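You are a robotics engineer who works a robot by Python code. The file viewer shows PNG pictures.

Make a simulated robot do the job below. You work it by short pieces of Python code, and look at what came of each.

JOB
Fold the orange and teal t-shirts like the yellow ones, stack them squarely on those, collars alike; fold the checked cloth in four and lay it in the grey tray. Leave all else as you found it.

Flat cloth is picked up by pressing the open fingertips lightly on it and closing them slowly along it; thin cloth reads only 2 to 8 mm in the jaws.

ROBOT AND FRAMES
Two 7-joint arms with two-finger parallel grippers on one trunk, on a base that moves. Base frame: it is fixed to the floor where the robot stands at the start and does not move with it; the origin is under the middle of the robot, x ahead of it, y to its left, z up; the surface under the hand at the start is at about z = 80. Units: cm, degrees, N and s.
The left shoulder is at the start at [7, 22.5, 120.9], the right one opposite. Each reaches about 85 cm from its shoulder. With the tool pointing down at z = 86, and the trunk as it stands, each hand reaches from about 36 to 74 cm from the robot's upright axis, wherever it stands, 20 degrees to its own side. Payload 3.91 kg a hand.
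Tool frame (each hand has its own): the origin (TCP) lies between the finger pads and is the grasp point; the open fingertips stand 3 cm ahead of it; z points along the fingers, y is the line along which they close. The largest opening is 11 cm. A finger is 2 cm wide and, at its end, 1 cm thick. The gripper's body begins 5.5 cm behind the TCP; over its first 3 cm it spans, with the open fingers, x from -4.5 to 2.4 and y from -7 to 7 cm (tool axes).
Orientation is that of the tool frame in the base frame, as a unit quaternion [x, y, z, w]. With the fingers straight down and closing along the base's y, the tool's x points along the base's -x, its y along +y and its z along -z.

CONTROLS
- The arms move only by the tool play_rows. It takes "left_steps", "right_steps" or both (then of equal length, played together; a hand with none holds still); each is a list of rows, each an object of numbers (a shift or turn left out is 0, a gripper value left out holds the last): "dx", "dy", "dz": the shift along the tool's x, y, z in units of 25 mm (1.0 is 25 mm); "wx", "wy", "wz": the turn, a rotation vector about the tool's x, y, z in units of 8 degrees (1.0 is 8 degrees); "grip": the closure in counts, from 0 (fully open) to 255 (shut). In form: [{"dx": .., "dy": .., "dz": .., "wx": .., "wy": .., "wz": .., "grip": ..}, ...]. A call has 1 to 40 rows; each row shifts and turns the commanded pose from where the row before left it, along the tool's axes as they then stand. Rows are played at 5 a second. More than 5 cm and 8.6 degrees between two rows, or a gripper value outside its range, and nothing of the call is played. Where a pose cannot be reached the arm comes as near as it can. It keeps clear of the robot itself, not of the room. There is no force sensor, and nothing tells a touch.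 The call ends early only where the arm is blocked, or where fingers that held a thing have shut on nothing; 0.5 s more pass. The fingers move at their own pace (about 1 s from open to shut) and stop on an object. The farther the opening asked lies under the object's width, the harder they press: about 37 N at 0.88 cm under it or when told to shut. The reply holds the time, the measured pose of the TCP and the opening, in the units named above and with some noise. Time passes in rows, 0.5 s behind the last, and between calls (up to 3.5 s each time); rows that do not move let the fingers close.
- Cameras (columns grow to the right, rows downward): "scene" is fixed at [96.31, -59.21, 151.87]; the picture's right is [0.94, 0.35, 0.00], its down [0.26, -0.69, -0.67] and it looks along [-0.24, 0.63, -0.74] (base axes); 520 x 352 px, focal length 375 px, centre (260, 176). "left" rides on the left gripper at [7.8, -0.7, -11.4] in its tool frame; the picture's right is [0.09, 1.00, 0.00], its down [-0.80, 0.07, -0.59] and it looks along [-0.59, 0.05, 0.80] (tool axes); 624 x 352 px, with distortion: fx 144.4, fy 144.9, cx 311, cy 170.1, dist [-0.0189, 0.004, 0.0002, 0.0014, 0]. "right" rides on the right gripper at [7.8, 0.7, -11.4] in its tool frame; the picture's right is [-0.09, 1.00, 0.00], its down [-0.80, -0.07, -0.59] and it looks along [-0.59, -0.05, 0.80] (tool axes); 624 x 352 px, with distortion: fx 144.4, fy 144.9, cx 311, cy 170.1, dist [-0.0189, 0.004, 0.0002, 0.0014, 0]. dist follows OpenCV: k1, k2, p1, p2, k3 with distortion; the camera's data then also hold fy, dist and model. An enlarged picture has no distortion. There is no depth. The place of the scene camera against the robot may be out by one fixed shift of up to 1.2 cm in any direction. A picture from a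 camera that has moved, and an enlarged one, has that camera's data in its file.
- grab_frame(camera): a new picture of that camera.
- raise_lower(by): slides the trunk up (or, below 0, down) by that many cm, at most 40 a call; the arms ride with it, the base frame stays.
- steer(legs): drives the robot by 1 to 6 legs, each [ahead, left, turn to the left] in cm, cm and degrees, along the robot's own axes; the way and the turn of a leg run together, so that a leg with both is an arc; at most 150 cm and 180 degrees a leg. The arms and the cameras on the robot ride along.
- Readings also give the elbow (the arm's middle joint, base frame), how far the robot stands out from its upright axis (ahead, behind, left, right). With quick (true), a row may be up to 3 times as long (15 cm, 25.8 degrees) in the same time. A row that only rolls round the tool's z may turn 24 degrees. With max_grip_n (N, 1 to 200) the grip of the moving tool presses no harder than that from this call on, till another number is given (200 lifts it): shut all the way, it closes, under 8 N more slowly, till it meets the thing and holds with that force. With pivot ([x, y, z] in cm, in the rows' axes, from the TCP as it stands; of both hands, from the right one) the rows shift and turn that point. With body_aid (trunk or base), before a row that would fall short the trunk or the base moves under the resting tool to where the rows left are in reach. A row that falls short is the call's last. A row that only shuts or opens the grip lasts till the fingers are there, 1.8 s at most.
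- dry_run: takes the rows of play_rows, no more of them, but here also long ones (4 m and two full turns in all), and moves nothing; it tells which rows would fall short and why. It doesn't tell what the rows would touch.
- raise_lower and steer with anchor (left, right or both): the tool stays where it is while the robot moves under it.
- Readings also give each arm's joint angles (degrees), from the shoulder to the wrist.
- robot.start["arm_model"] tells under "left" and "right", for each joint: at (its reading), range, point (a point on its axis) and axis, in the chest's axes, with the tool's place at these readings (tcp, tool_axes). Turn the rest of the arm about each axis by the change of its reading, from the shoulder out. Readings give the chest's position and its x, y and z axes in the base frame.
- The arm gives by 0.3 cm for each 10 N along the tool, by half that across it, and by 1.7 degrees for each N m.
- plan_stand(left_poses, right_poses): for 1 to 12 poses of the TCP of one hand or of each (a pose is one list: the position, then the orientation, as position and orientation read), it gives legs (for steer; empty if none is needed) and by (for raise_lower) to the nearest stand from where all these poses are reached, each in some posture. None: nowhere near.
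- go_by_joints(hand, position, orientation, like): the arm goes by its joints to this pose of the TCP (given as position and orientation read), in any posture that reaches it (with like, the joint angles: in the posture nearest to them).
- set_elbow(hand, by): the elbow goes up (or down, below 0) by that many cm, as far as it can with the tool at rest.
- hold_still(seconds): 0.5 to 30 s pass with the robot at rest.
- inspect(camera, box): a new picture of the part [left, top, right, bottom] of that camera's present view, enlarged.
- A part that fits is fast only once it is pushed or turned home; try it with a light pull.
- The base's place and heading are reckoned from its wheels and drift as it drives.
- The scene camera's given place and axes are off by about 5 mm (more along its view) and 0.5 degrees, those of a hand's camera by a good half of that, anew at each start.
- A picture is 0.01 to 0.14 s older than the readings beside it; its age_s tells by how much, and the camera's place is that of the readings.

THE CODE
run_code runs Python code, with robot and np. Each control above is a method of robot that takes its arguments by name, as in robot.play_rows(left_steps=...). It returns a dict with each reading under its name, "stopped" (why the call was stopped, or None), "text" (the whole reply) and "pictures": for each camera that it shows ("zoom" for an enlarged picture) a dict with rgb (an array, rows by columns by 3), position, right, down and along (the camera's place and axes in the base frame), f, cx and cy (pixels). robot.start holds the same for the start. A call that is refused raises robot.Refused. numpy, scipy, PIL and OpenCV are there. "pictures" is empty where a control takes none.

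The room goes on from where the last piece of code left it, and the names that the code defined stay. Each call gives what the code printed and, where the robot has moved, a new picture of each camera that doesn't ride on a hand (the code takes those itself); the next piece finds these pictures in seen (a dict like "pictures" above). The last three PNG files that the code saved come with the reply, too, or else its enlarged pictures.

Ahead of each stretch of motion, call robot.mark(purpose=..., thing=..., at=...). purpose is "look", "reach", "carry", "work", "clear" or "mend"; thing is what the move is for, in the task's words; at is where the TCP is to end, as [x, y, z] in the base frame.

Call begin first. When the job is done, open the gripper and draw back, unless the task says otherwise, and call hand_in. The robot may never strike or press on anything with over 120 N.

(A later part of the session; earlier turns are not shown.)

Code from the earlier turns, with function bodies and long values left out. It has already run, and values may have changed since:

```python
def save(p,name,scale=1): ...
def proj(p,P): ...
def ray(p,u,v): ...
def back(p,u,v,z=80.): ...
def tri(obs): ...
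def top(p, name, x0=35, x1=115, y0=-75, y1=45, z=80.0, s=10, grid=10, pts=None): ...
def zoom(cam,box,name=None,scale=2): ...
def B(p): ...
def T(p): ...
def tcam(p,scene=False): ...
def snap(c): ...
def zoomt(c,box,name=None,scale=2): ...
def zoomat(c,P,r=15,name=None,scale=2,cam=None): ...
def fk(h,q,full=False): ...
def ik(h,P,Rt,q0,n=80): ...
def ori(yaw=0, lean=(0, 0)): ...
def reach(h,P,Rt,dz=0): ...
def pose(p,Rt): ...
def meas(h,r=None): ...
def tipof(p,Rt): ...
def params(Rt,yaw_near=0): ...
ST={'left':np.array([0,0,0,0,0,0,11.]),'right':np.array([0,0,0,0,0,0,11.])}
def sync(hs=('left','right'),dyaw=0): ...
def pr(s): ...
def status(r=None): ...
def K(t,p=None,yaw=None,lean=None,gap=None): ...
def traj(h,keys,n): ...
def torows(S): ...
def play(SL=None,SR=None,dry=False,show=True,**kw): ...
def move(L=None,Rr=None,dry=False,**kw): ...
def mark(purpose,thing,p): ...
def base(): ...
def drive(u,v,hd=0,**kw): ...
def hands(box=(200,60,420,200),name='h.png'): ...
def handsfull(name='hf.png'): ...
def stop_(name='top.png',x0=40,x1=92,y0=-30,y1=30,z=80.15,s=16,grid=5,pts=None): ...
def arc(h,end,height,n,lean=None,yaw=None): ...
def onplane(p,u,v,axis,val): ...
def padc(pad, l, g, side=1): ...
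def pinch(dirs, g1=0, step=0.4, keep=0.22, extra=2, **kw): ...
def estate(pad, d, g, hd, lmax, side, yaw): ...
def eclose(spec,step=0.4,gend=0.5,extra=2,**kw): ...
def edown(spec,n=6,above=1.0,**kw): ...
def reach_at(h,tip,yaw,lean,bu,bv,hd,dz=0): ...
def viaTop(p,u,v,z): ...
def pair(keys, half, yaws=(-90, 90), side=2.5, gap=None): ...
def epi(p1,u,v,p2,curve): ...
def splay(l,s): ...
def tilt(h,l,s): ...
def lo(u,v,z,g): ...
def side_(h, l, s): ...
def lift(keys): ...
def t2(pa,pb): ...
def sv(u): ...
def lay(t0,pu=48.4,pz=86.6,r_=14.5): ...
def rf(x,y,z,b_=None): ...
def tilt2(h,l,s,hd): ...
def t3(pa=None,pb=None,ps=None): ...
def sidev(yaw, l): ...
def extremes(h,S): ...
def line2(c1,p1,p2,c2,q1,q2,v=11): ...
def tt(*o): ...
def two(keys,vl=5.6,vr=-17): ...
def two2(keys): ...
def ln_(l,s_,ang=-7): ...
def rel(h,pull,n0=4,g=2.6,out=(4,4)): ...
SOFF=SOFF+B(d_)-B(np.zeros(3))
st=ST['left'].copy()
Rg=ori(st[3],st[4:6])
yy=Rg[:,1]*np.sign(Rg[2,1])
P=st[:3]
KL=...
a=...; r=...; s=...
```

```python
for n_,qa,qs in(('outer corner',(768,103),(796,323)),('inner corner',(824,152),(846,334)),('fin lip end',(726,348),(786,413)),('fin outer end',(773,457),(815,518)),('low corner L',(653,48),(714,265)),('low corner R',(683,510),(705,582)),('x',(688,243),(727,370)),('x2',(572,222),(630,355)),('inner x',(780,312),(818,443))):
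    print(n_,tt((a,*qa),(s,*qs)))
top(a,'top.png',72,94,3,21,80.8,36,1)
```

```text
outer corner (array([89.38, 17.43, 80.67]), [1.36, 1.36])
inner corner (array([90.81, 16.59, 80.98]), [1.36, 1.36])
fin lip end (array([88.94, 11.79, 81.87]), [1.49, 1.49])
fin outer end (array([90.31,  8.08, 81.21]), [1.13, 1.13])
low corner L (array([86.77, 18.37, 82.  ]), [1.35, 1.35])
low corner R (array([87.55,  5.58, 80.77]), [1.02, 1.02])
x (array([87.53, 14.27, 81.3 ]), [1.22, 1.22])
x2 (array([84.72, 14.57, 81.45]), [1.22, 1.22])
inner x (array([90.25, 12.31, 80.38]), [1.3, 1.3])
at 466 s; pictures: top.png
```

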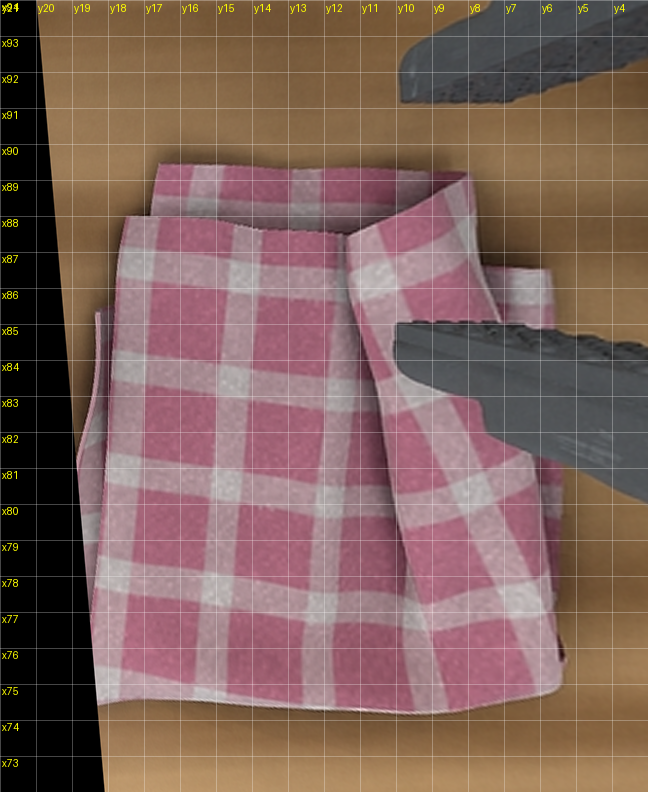

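```python
spec={'left':dict(pad=(86.35,13.5,80.12),d=(-1,0.04),g=4.0,hd=0.28,lmax=7,side=(0,0),yaw=-92,gend=0.4)}
mark('mend','checked cloth',(86.6,13.5,80.2))
r=edown(spec,n=7,above=1.3)
a1=zoomt('left',[240,80,380,180],'a.png')
r=eclose(spec)
a=zoomt('left',[240,80,380,180],'b.png'); s=zoomt('scene',[275,90,355,150],'s.png')
```

```text
t 467.8 stopped None base [41.63, -10.53, 4.4] chest z 120.71
  left tip [88.4  13.35 80.21] ang [-92.1   4.1  -0.1] gap 4.02 | cmd [ 88.34  13.42  79.98 -92.     4.01  -0.16   4.  ] q [99.7, 59.4, -125.0, 91.2, -66.4, 6.7, 35.8]
  right tip [ 77.37 -51.38  99.99] ang [256.8  -9.4  -8.9] gap 2.61 | cmd [ 77.4  -51.45  99.94 256.76  -9.31  -8.87   2.6 ] q [118.8, 75.3, -105.4, 121.5, -83.8, 13.4, -126.2]
t 470.2 stopped None base [41.64, -10.53, 4.4] chest z 120.7
  left tip [86.77 13.31 80.27] ang [-91.9   6.8   0.1] gap 0.43 | cmd [ 86.55  13.49  80.1  -92.     6.99  -0.28   0.  ] q [99.6, 60.0, -124.8, 92.3, -68.5, 7.9, 36.2]
  right tip [ 77.4  -51.39  99.98] ang [256.8  -9.3  -8.9] gap 2.61 | cmd [ 77.4  -51.45  99.94 256.76  -9.31  -8.87   2.6 ] q [118.8, 75.3, -105.4, 121.5, -83.8, 13.4, -126.2]
at 470 s; pictures: scene, a.png, b.png, s.png
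```

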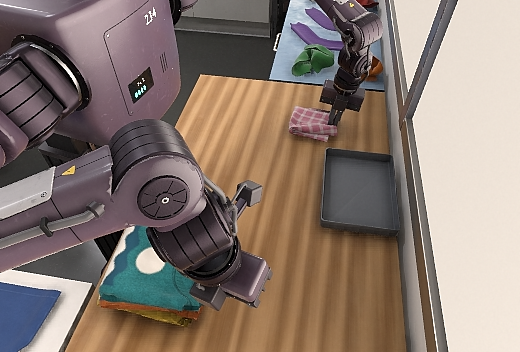

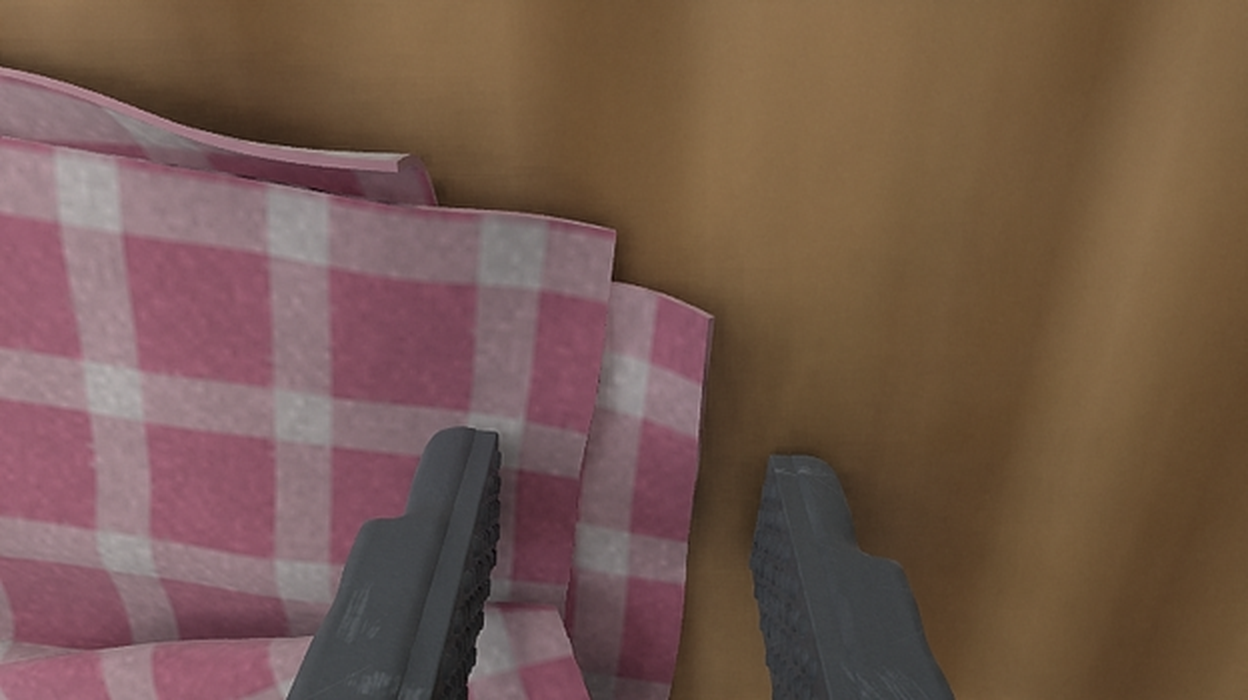

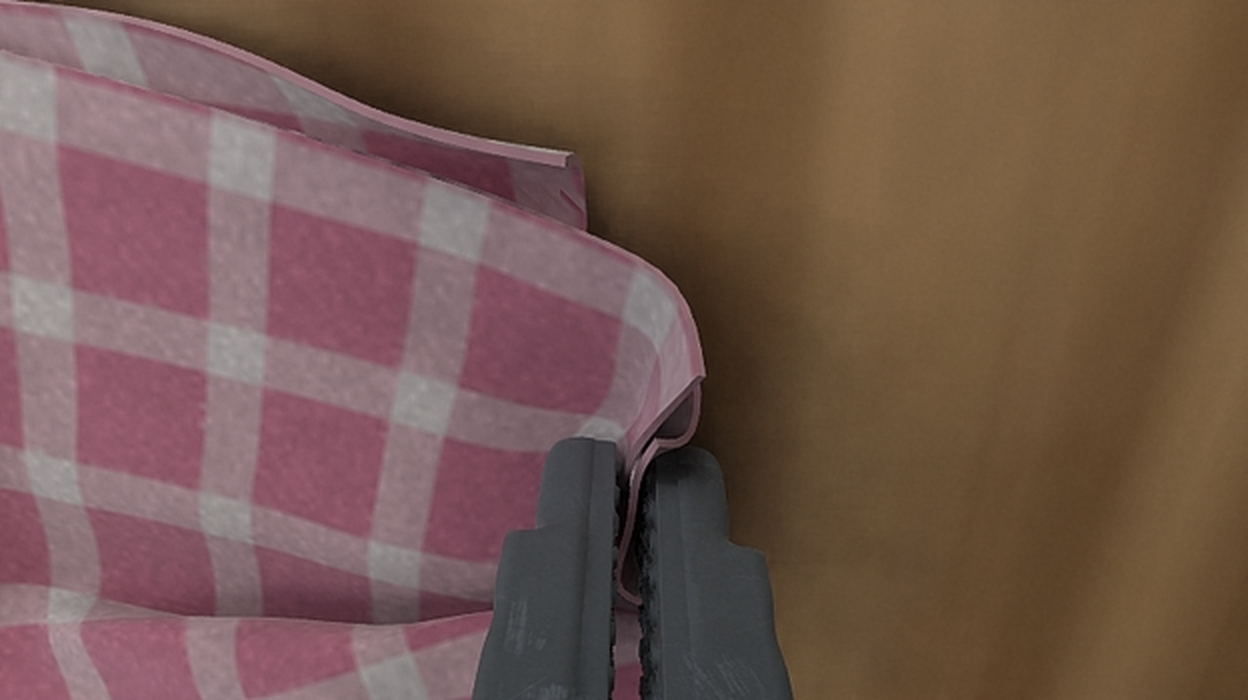

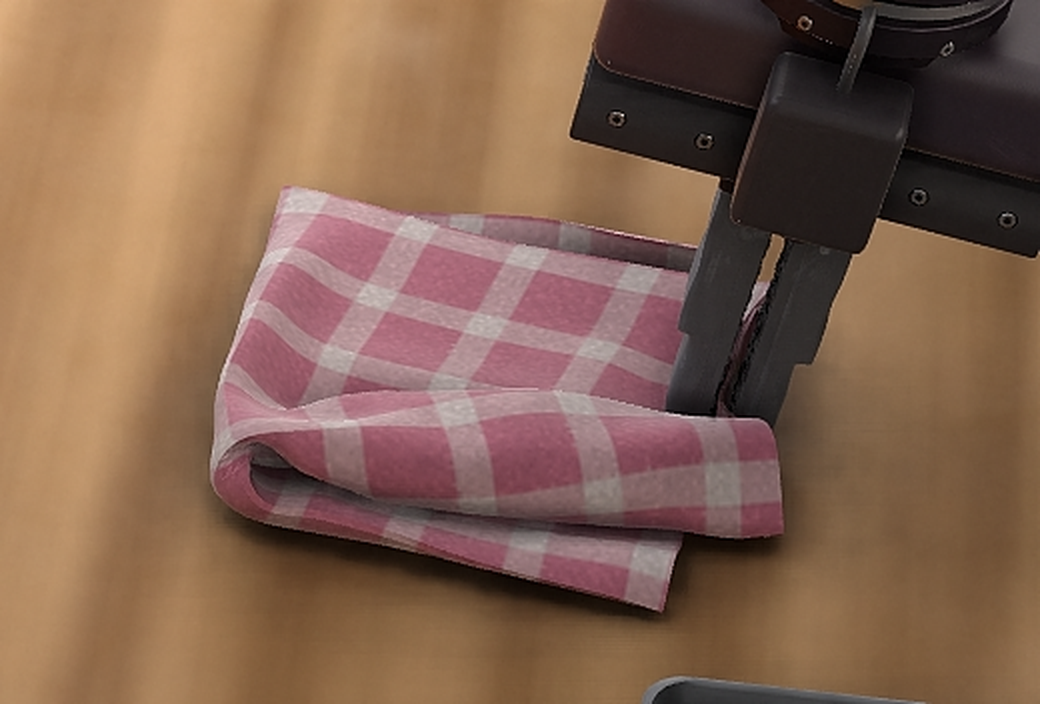

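```python
KL=[K(4,(85.8,13.4,85),lean=(2,0)),K(10,(84,12,96),yaw=-75,lean=(-3,2)),K(17,(88,8,108.5),yaw=-25,lean=(-6,3))]
r=move(KL,None,dry=True)
if 'every row' in r['text']:
    mark('mend','checked cloth',(88,8,108.5))
    r=move(KL,None)
    a=zoomt('left',[220,60,400,200],'a.png'); s=zoomt('scene',[270,0,400,150],'s.png')
```

```text
left rows 17 max step 2.6 max turn 7.15
every row is in reach
t 474.6 stopped None base [41.63, -10.53, 4.4] chest z 120.7
  left tip [ 88.01   8.   108.39] ang [-25.4  -6.1   3.1] gap 0.23 | cmd [ 88.    8.  108.5 -25.   -6.    3.    0. ] q [150.6, 57.7, -134.4, 108.3, -84.4, 27.5, 113.2]
  right tip [ 77.41 -51.36  99.98] ang [256.8  -9.3  -8.9] gap 2.61 | cmd [ 77.4  -51.45  99.94 256.76  -9.31  -8.87   2.6 ] q [118.8, 75.2, -105.4, 121.5, -83.8, 13.4, -126.2]
at 475 s; pictures: scene, a.png, s.png
```

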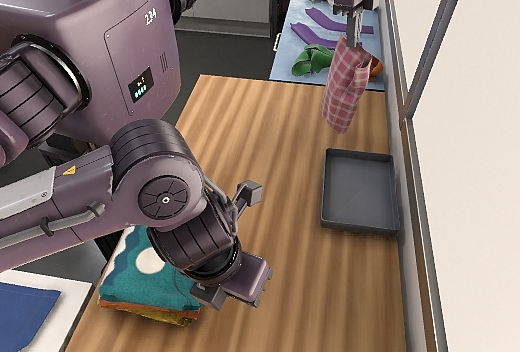

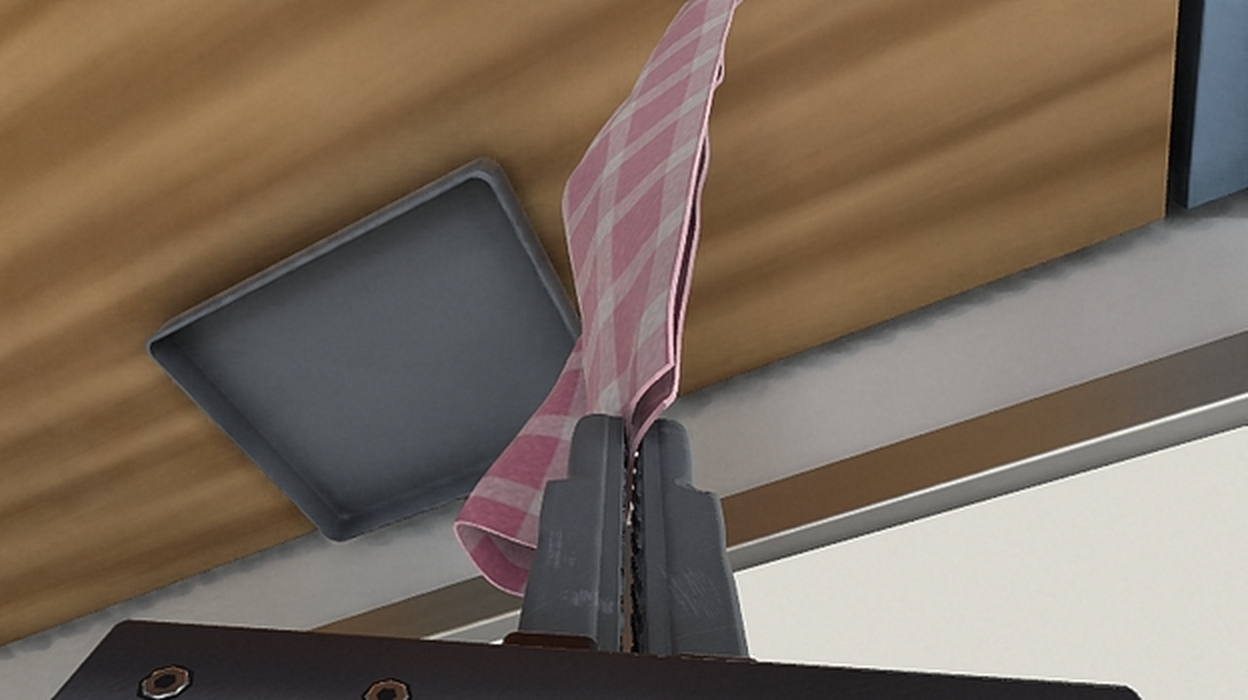

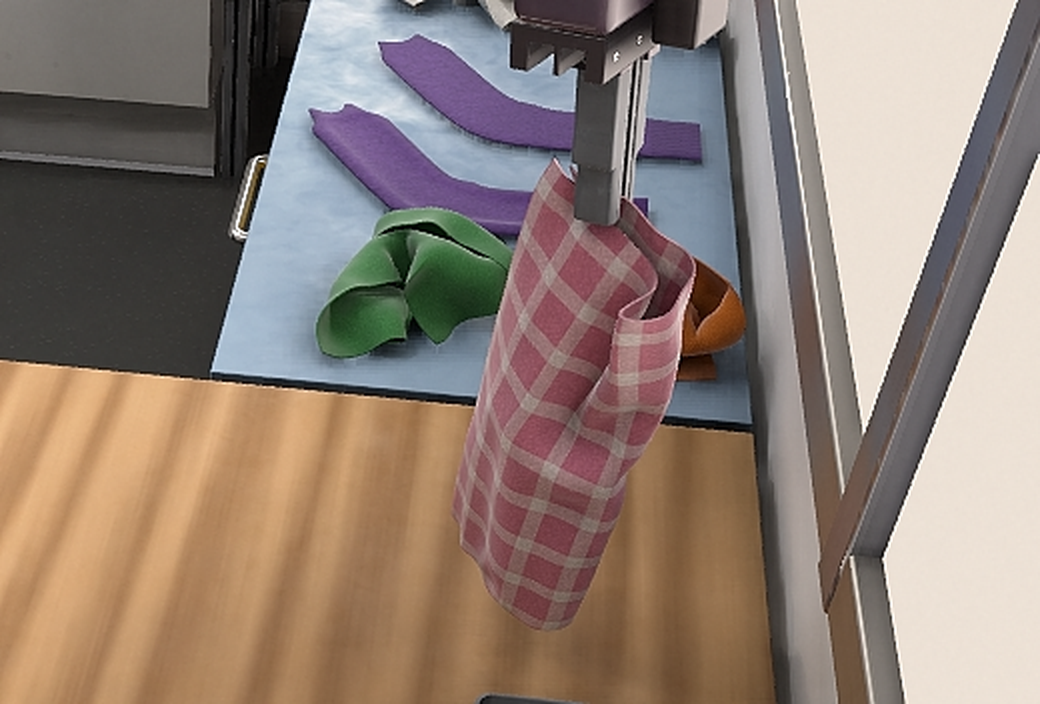

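```python
for yw,v0 in((-8,-9),(-15,-8),(-22,-6)):
    an=np.radians(yw); dv=np.array([-np.sin(an),np.cos(an)]); P0=np.array([75.5 if yw>-10 else 74,v0])
    def pt(s_,z): return (*(P0+s_*dv),z)
    def ll(l): return tuple(l*dv+[-2,0])
    KL=[K(4,(81,1,108),yaw=yw),K(8,pt(-1,105),lean=ll(6)),K(12,pt(4,101),lean=ll(12)),K(17,pt(12,95),lean=ll(22)),K(22,pt(20,88),lean=ll(32)),K(27,pt(27,81.6),lean=ll(40))]
    r=move(KL,None,dry=True); print(pt(27,81.6))
    if 'every row' in r['text']: break
```

```text
left rows 27 max step 4.12 max turn 4.34
left hand would fall short: row 8 (row 8: joint 5, 7 at its end (1 is at the shoulder); short by 1.0 cm and 0.0 degrees; another posture of the arm reaches the last pose; with body_aid the robot looks for a place from which the rows are in reach)
(np.float64(79.25767372592176), np.float64(17.7372378560224), 81.6)
left rows 27 max step 4.1 max turn 2.65
every row is in reach
(np.float64(80.98811421776806), np.float64(18.079997309804845), 81.6)
at 475 s; pictures: scene
```

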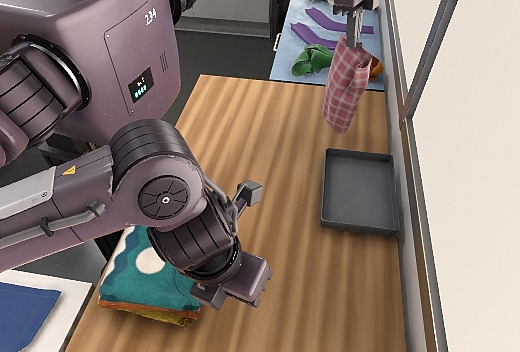

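```python
KL=[K(6,(80.5,0,108),yaw=yw),K(11,pt(-1,105.3),lean=ll(6)),K(15,pt(4,101),lean=ll(12)),K(20,pt(12,95),lean=ll(22)),K(25,pt(20,88),lean=ll(32)),K(30,pt(27,81.6),lean=ll(40))]
r=move(KL,None,dry=True)
if 'every row' in r['text']:
    mark('mend','checked cloth',pt(27,81.6))
    r=move(KL,None)
    a=zoomt('left',[170,40,400,200],'a.png'); s=zoomt('scene',[245,70,355,180],'s.png')
```

```text
left rows 30 max step 2.95 max turn 2.0
every row is in reach
t 482.3 stopped None base [41.63, -10.53, 4.4] chest z 120.7
  left tip [81.09 18.   81.39] ang [-15.1   8.6  38.7] gap 0.23 | cmd [ 80.99  18.08  81.6  -15.     8.35  38.64   0.  ] q [94.2, 78.9, -125.1, 79.7, -62.3, 45.5, 82.6]
  right tip [ 77.43 -51.28 100.  ] ang [256.8  -9.3  -8.9] gap 2.61 | cmd [ 77.4  -51.45  99.94 256.76  -9.31  -8.87   2.6 ] q [119.1, 75.2, -105.8, 121.4, -83.7, 13.5, -126.2]
at 482 s; pictures: scene, a.png, s.png
```

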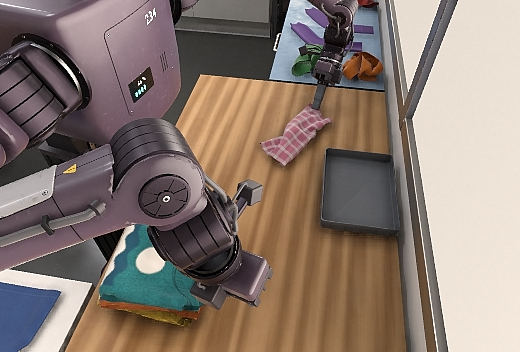

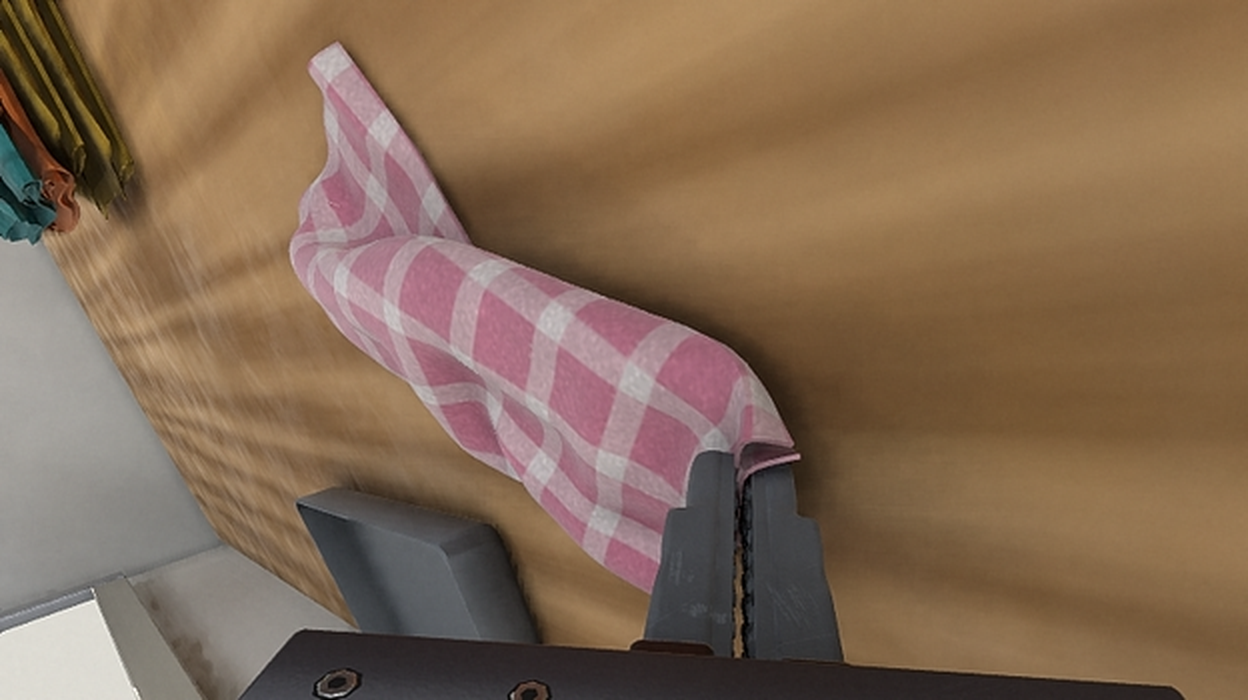

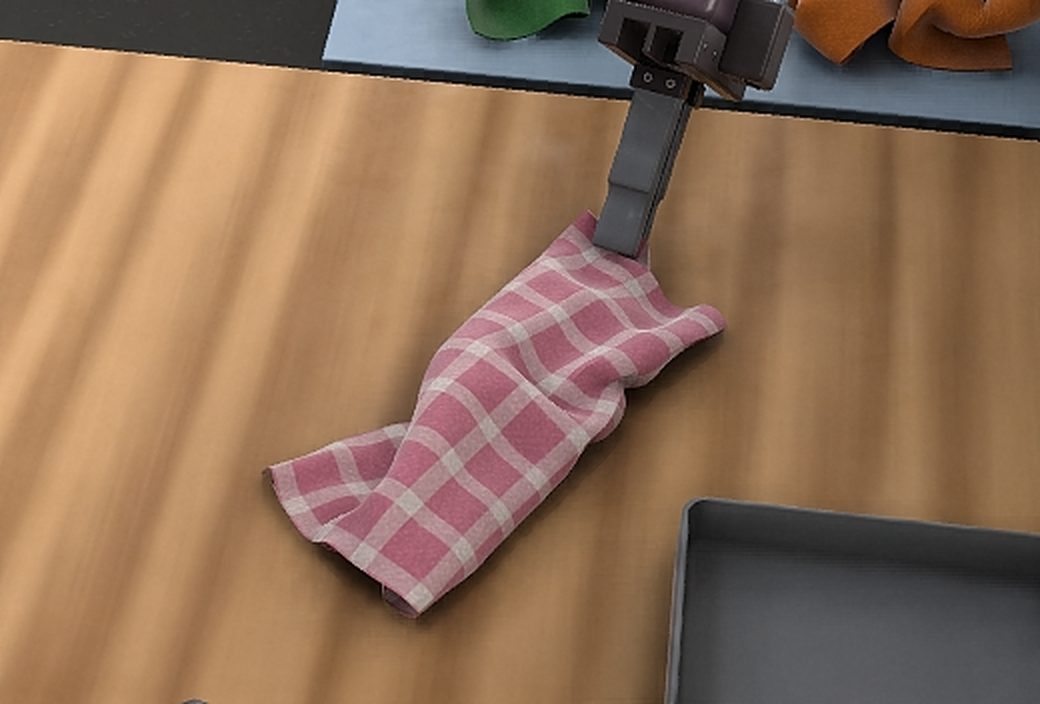

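```python
st=ST['left'].copy(); Rg=ori(st[3],st[4:6]); yy=Rg[:,1]*np.sign(Rg[2,1]); P=st[:3]
KL=[K(1,P,gap=1.2),K(3,P+yy*0.9+[0,0,0.3],gap=2.8),K(7,P+np.r_[3*dv,5.0],lean=ll(34),gap=2.8),K(14,(83,14,94),yaw=-70,lean=(-4,8),gap=4)]
r=move(KL,None,dry=True)
if 'every row' in r['text']:
    mark('clear','checked cloth',(83,14,94))
    r=move(KL,None)
    a=zoomt('left',[130,40,430,220],'a.png'); s=zoomt('scene',[245,85,345,180],'s.png'); top(a,'top.png',62,94,-12,24,80.6,24,2)
```

```text
left rows 14 max step 2.17 max turn 5.67
every row is in reach
t 485.5 stopped None base [41.63, -10.53, 4.4] chest z 120.7
  left tip [83.05 13.94 93.93] ang [-70.1  -4.2   8. ] gap 4.02 | cmd [ 83.  14.  94. -70.  -4.   8.   4.] q [113.9, 85.9, -110.0, 115.1, -84.6, 7.0, 56.3]
  right tip [ 77.4  -51.34  99.99] ang [256.8  -9.3  -8.9] gap 2.61 | cmd [ 77.4  -51.45  99.94 256.76  -9.31  -8.87   2.6 ] q [119.1, 75.2, -105.8, 121.4, -83.7, 13.5, -126.2]
at 486 s; pictures: scene, a.png, s.png, top.png
```

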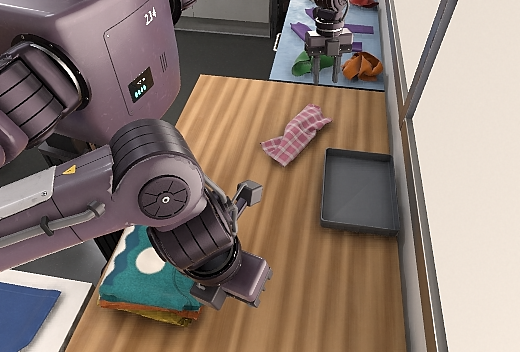

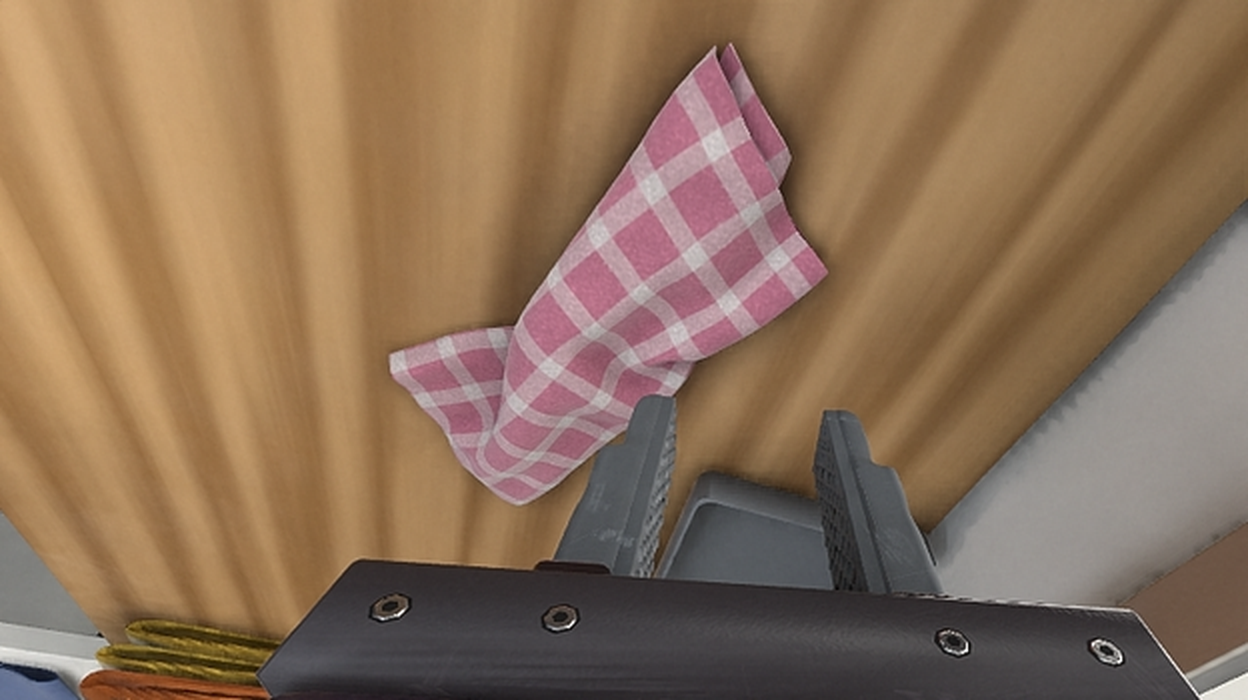

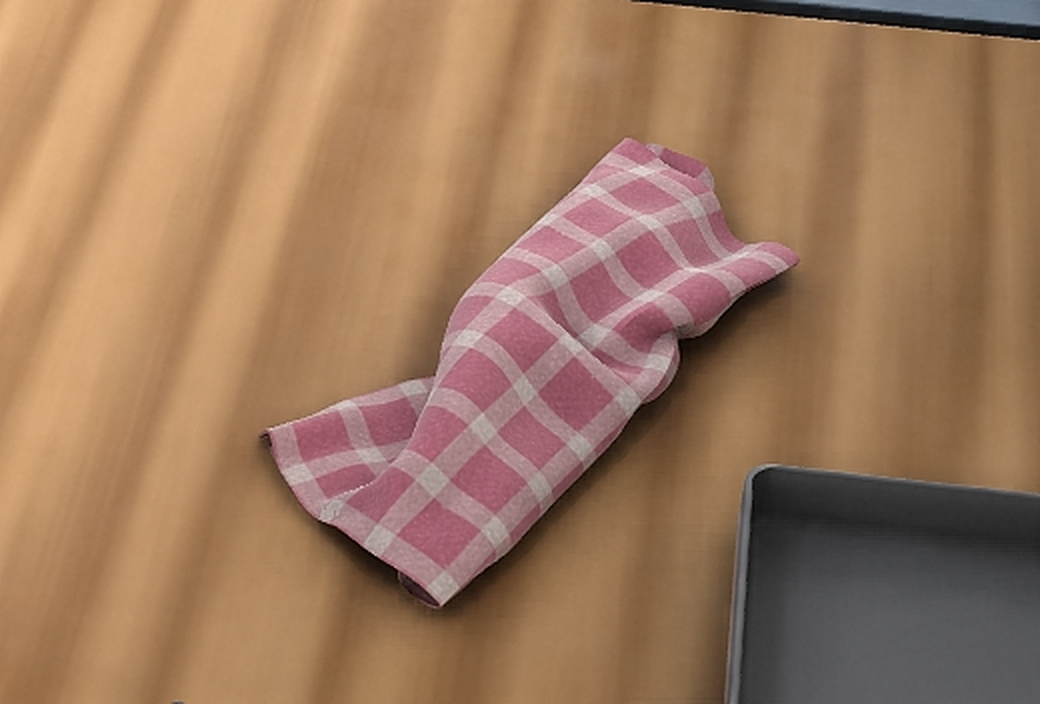

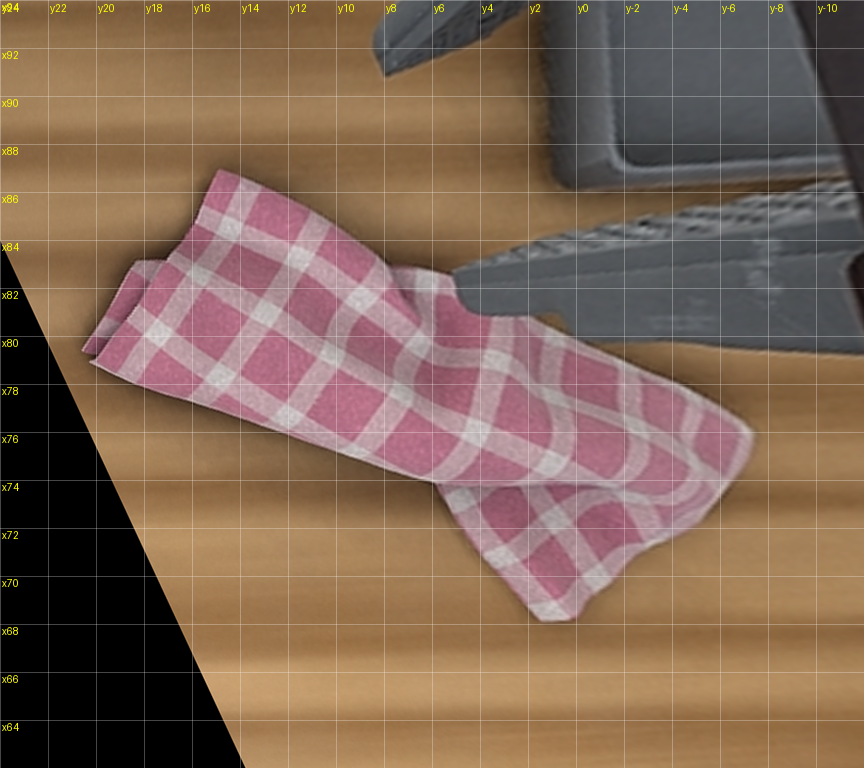

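```python
mark('mend','checked cloth',(73.6,10,87))
r=drive(23,0,-5)
KL=[K(12,(79,18,87.5),yaw=-122,lean=(-3,5),gap=4.6)]
KR=[K(6,(64,-14,95)),K(14,(69.5,1,86.5),yaw=220,lean=(-3,0),gap=4.6)]
r=move(KL,KR,dry=True)
if 'every row' in r['text']:
    r=move(KL,KR)
    a=zoomt('left',[220,70,400,190],'a.png'); b=zoomt('right',[220,70,400,190],'b.png'); s=zoomt('scene',[245,85,345,180],'s.png')
```

```text
t 487.8 stopped None base [22.35, 4.53, 6.4] chest z 120.71
  left tip [66.14 33.84 93.91] ang [-68.   -4.4   8. ] gap 4.02 | cmd [ 66.14  33.84  93.91 -67.98  -4.42   7.97   4.  ] q [113.9, 86.0, -110.0, 115.0, -84.6, 7.2, 56.3]
  right tip [ 62.77 -31.6  100.07] ang [258.7  -9.1  -9.1] gap 2.61 | cmd [ 62.77 -31.6  100.07 258.72  -9.1   -9.12   2.6 ] q [119.1, 75.2, -105.8, 121.5, -83.7, 13.5, -126.2]
(array([22.80422933,  0.1025891 ]), -4.799999999999999)
left rows 14 max step 2.66 max turn 4.51
right rows 14 max step 4.1 max turn 2.86
every row is in reach
t 491.7 stopped None base [22.34, 4.53, 6.4] chest z 120.68
  left tip [79.11 17.97 87.41] ang [-121.8   -2.9    5.1] gap 4.6 | cmd [  79.    18.    87.5 -122.    -3.     5.     4.6] q [104.6, 41.9, -119.0, 89.8, -64.9, 11.5, 21.3]
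  right tip [69.6   0.79 86.46] ang [220.   -3.1   0. ] gap 4.41 | cmd [ 69.5   1.   86.5 220.   -3.    0.    4.6] q [99.0, 2.3, -109.9, 85.9, -70.5, 7.0, -51.1]
at 492 s; pictures: scene, a.png, b.png, s.png
```

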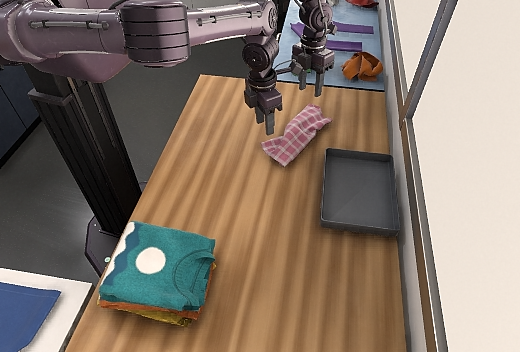

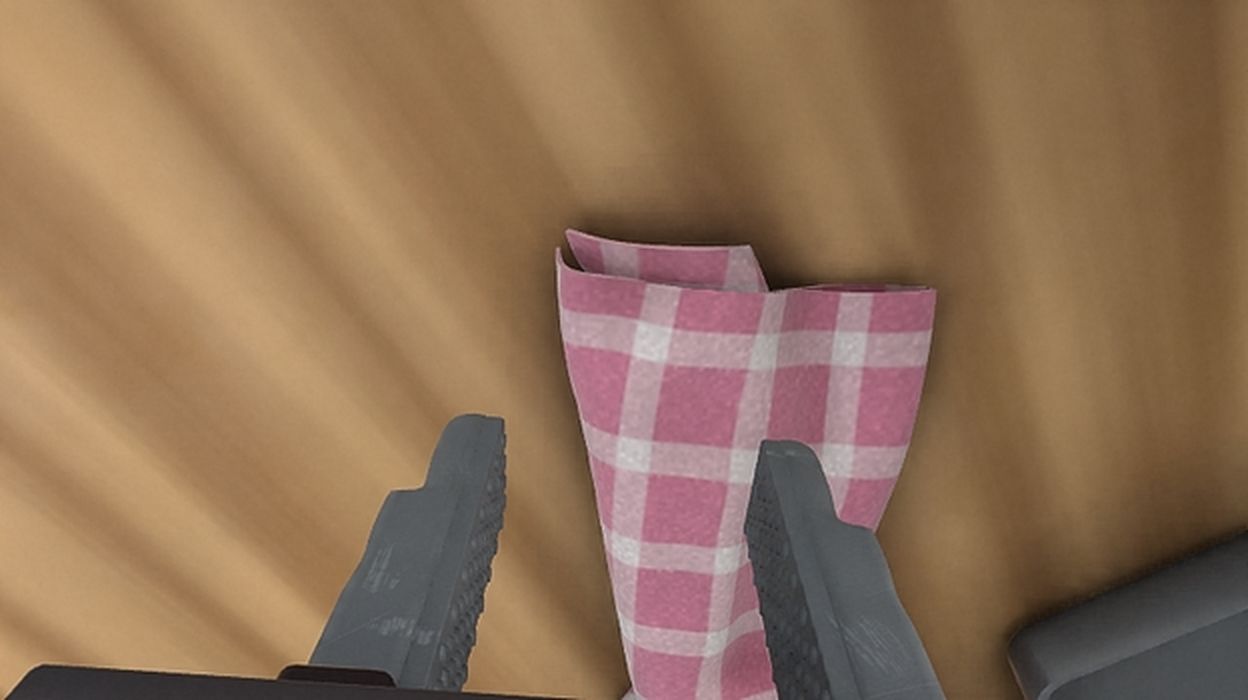

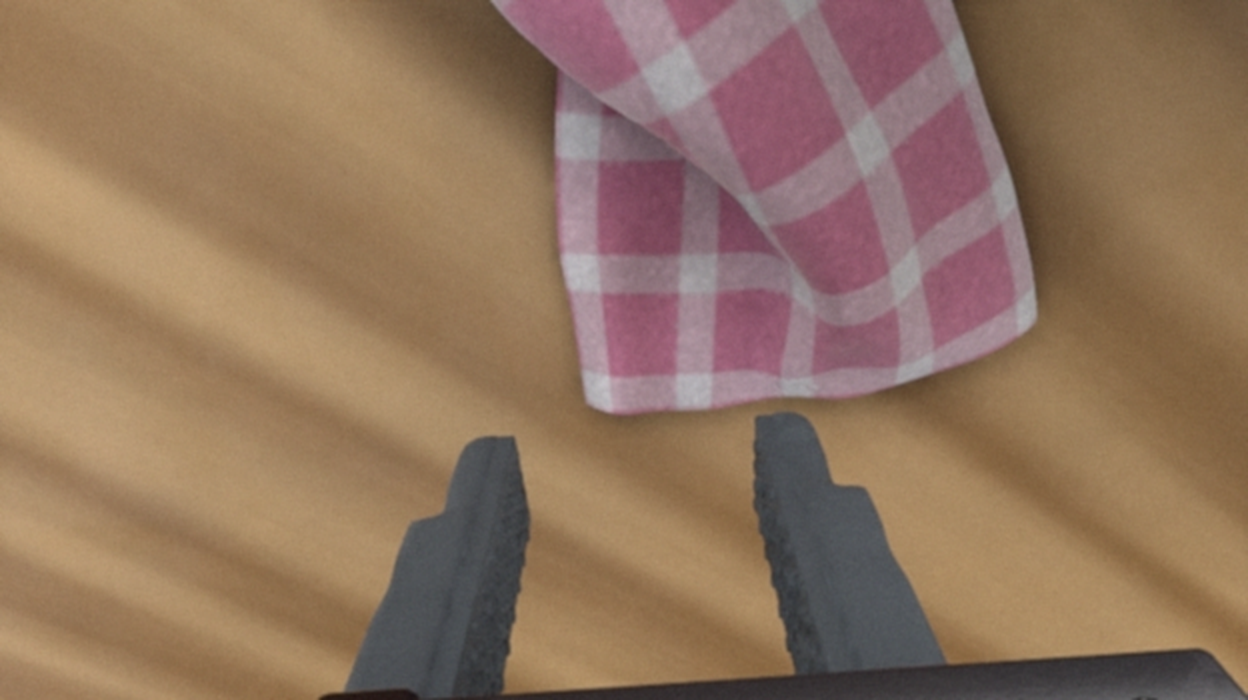

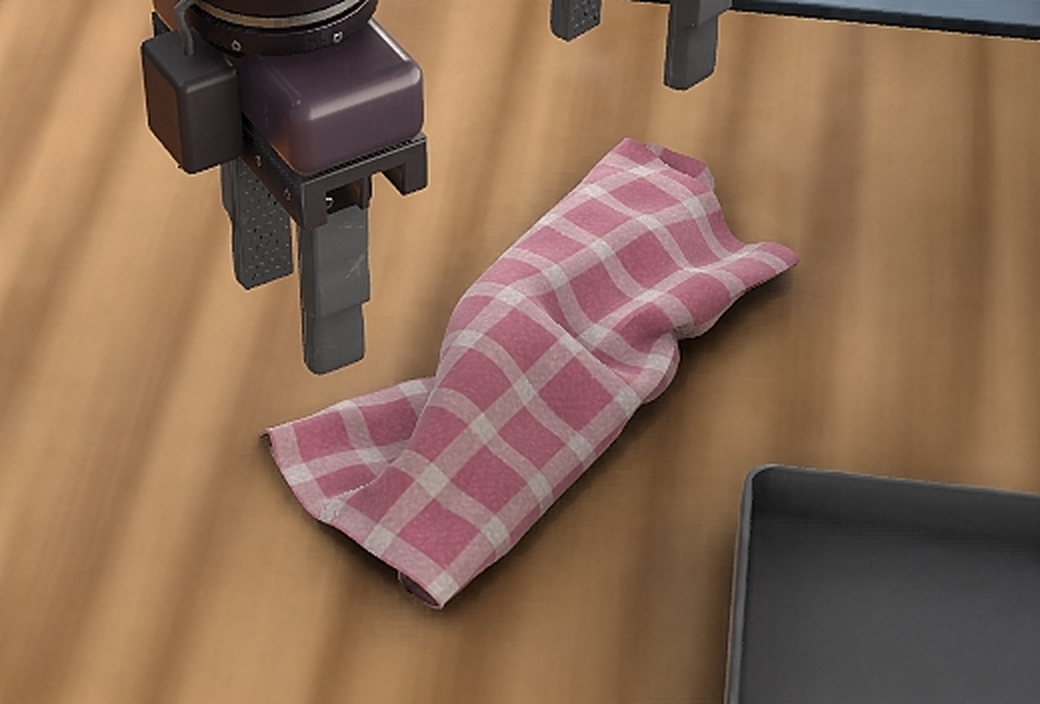

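```python
for n_,q,z in(('top corner',(557,248),80.4),('inner corner',(567,230),80.3),('edge',(563,320),81.2),('edge2',(585,430),81.3),('#8 end',(662,284),81.8),('#8 x',(652,340),81.8),('#8 x2',(634,455),81.8),('inner peak',(750,246),81.5),('spine end',(935,290),80.8)):
    print('L',n_,np.round(back(a,q[0]/2,q[1]/2,z),2))
for n_,q,z in(('corner',(586,402),80.4),('hem1',(562,270),80.4),('hem2',(556,135),80.4),('#8 end',(694,410),80.6),('#8 1',(697,272),80.6),('#7 end',(797,398),81)):
    print('R',n_,np.round(back(b,q[0]/2,q[1]/2,z),2))
Pc=back(b,697/2,272/2,80.6); d_=Pc-back(s,378/2,462/2,80.6); print(d_)
s['position']=np.array(s['position'])+d_; SOFF=SOFF+B(d_)-B(np.zeros(3))
print(tt((a,652,340),(s,641,172)),tt((a,634,455),(s,590,190)),tt((a,765,352),(s,697,207)),tt((a,935,290),(s,799,260)))
```

```text
L top corner [78.99 20.35 80.4 ]
L inner corner [79.4  20.58 80.3 ]
L edge [78.38 19.02 81.2 ]
L edge2 [77.41 16.13 81.3 ]
L #8 end [80.95 18.88 81.8 ]
L #8 x [80.15 17.76 81.8 ]
L #8 x2 [78.31 15.08 81.8 ]
L inner peak [83.13 18.59 81.5 ]
L spine end [86.99 15.04 80.8 ]
R corner [68.21  1.12 80.4 ]
R hem1 [70.66  3.41 80.4 ]
R hem2 [73.01  5.04 80.4 ]
R #8 end [69.68 -1.3  80.6 ]
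R #8 1 [72.49  0.75 80.6 ]
R #7 end [71.53 -3.16 81.  ]
[-1.87499226 -0.79477061  0.        ]
(array([80.51, 17.89, 82.12]), [0.33, 0.33]) (array([78.7 , 15.6 , 82.72]), [0.21, 0.21]) (array([82.86, 16.17, 81.93]), [0.36, 0.36]) (array([87.26, 14.98, 80.7 ]), [0.24, 0.24])
at 492 s; pictures: none, as the robot has not moved
```

```python
spec={'left':dict(pad=(80.75,17.65,80.12),d=(0.85,-0.52),g=4.6,hd=0.28,lmax=8,side=(0,0),yaw=-121.5,gend=0.4),
      'right':dict(pad=(71.4,-0.4,80.18),d=(0.65,-0.76),g=4.4,hd=0.28,lmax=8,side=(0,0),yaw=220.5,gend=0.4)}
mark('mend','checked cloth',(76,8.6,80.2))
r=edown(spec,n=8,above=1.3)
a1,b1=hands((240,80,380,180),'h.png')
r=eclose(spec)
a,b=hands((240,80,380,180),'b.png'); s=zoomt('scene',[245,85,345,180],'s.png')
```

```text
t 493.6 stopped None base [22.34, 4.53, 6.4] chest z 120.75
  left tip [78.86 18.82 80.2 ] ang [-121.5   -2.9    2.1] gap 4.64 | cmd [  78.79   18.85   79.98 -121.5    -2.98    1.82    4.6 ] q [97.0, 38.2, -122.6, 85.1, -58.7, 6.6, 21.1]
  right tip [70.07  1.11 80.22] ang [220.5  -2.7   2.5] gap 4.41 | cmd [ 69.97   1.27  80.04 220.5   -2.37   2.77   4.4 ] q [92.4, -3.6, -115.4, 76.5, -67.3, 4.8, -54.3]
t 496.8 stopped None base [22.34, 4.53, 6.4] chest z 120.72
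  left tip [80.67 17.71 80.19] ang [-121.3   -7.1    4.4] gap 0.35 | cmd [  80.58   17.75   80.09 -121.5    -6.82    4.17    0.  ] q [96.1, 38.9, -121.5, 85.2, -54.8, 3.8, 21.0]
  right tip [71.32 -0.47 80.23] ang [220.6  -5.1   6. ] gap 0.35 | cmd [ 71.27  -0.25  80.15 220.5   -5.2    6.08   0.  ] q [93.3, -4.5, -117.1, 75.7, -68.7, 3.1, -54.3]
at 497 s; pictures: scene, h.png, b.png, s.png
```

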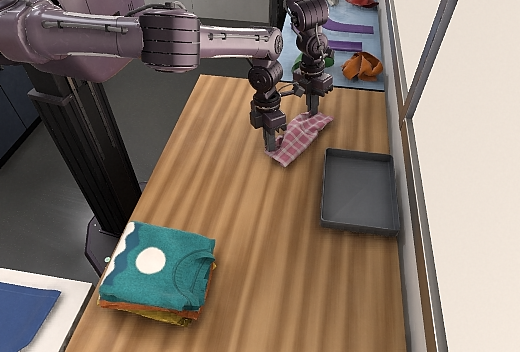

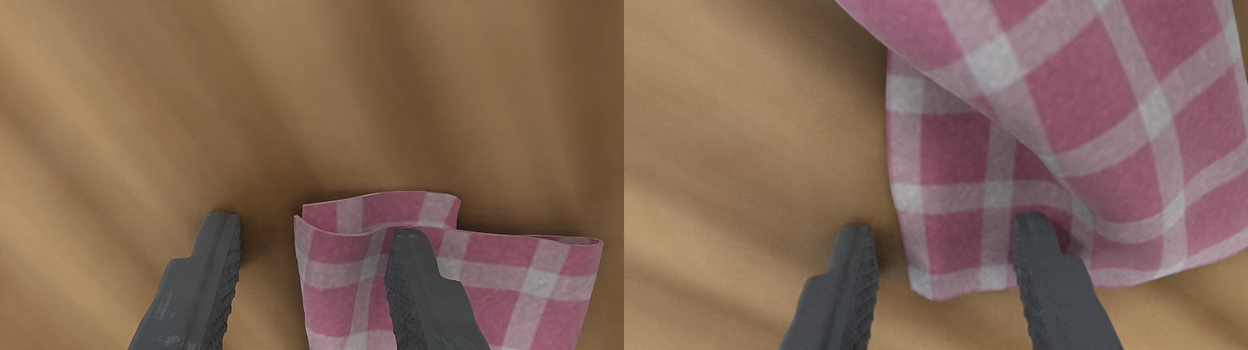

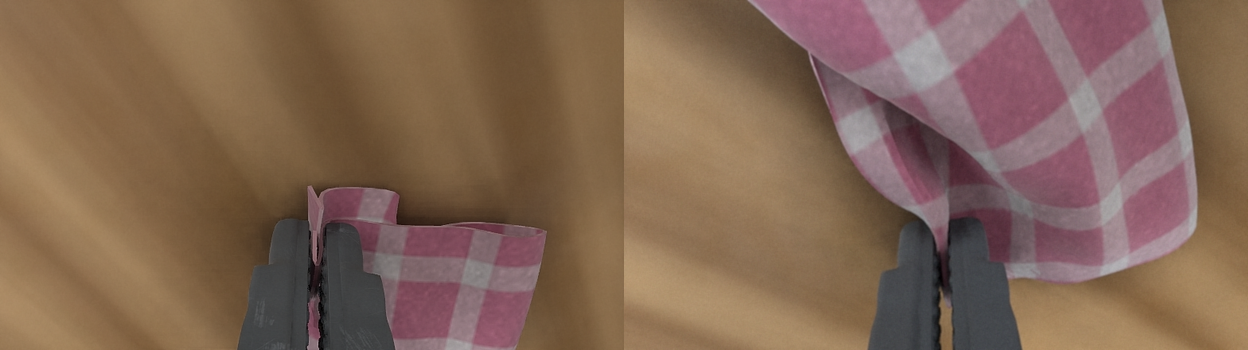

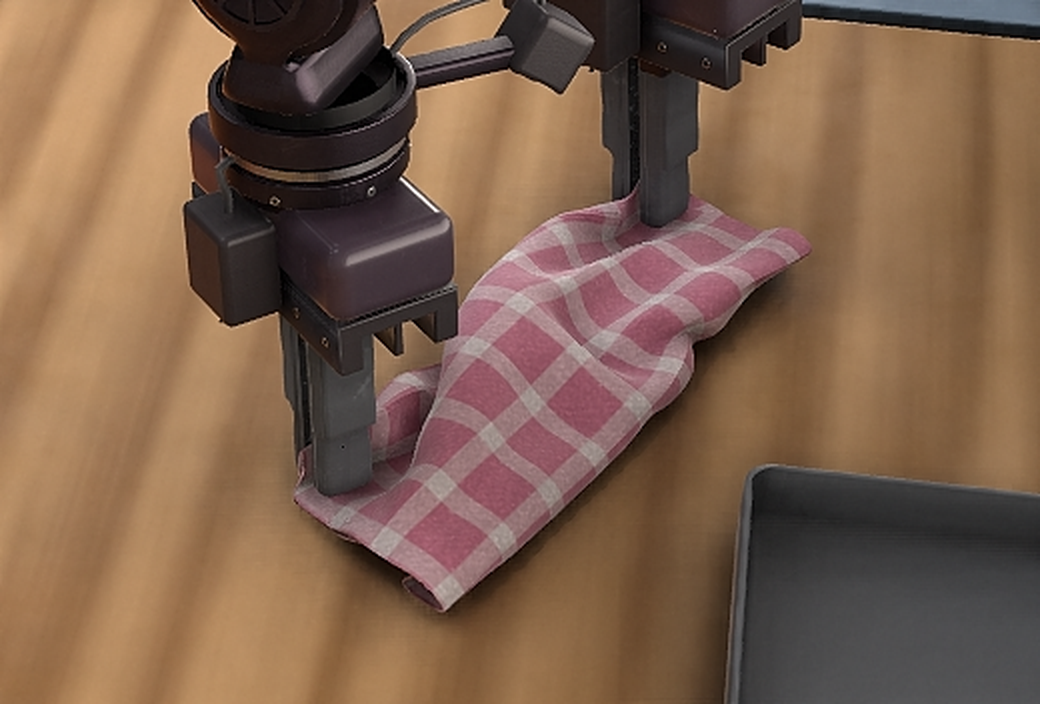

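```python
KL=[K(4,(80.2,18,85)),K(10,(77,16.5,92),yaw=-105,lean=(-3,4)),K(14,(75.5,14.5,93),yaw=-95,lean=(-2,3))]
KR=[K(4,(71.3,-0.8,85)),K(10,(72.8,-4.1,92),yaw=252,lean=(-3,0)),K(14,(73.65,-6.65,93),yaw=265,lean=(-2,-3))]
SL=traj('left',KL,14);SR=traj('right',KR,14); print(np.round(np.linalg.norm(SL[:,:3]-SR[:,:3],axis=1),1))
r=move(KL,KR,dry=True)
if 'every row' in r['text']:
    mark('mend','checked cloth',(74.6,4,93))
    r=move(KL,KR)
    a=zoomt('left',[240,70,390,180],'a.png'); b=zoomt('right',[200,0,420,170],'b.png'); s=zoomt('scene',[240,60,340,170],'s.png')
```

```text
[20.3 20.3 20.5 20.6 20.8 20.9 20.9 20.9 20.9 20.9 21.  21.1 21.2 21.2 21.2]
left rows 14 max step 1.62 max turn 2.53
right rows 14 max step 1.61 max turn 3.33
every row is in reach
t 500.2 stopped None base [22.34, 4.53, 6.4] chest z 120.61
  left tip [75.52 14.47 92.99] ang [-95.1  -2.    2.9] gap 0.35 | cmd [ 75.5  14.5  93.  -95.   -2.    3.    0. ] q [111.5, 40.1, -115.9, 98.9, -72.2, 13.6, 57.7]
  right tip [73.7  -6.85 92.99] ang [265.   -2.   -3.1] gap 0.35 | cmd [ 73.65  -6.65  93.   265.    -2.    -3.     0.  ] q [112.1, 13.6, -116.7, 89.4, -65.0, 20.5, -103.7]
at 500 s; pictures: scene, a.png, b.png, s.png
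```

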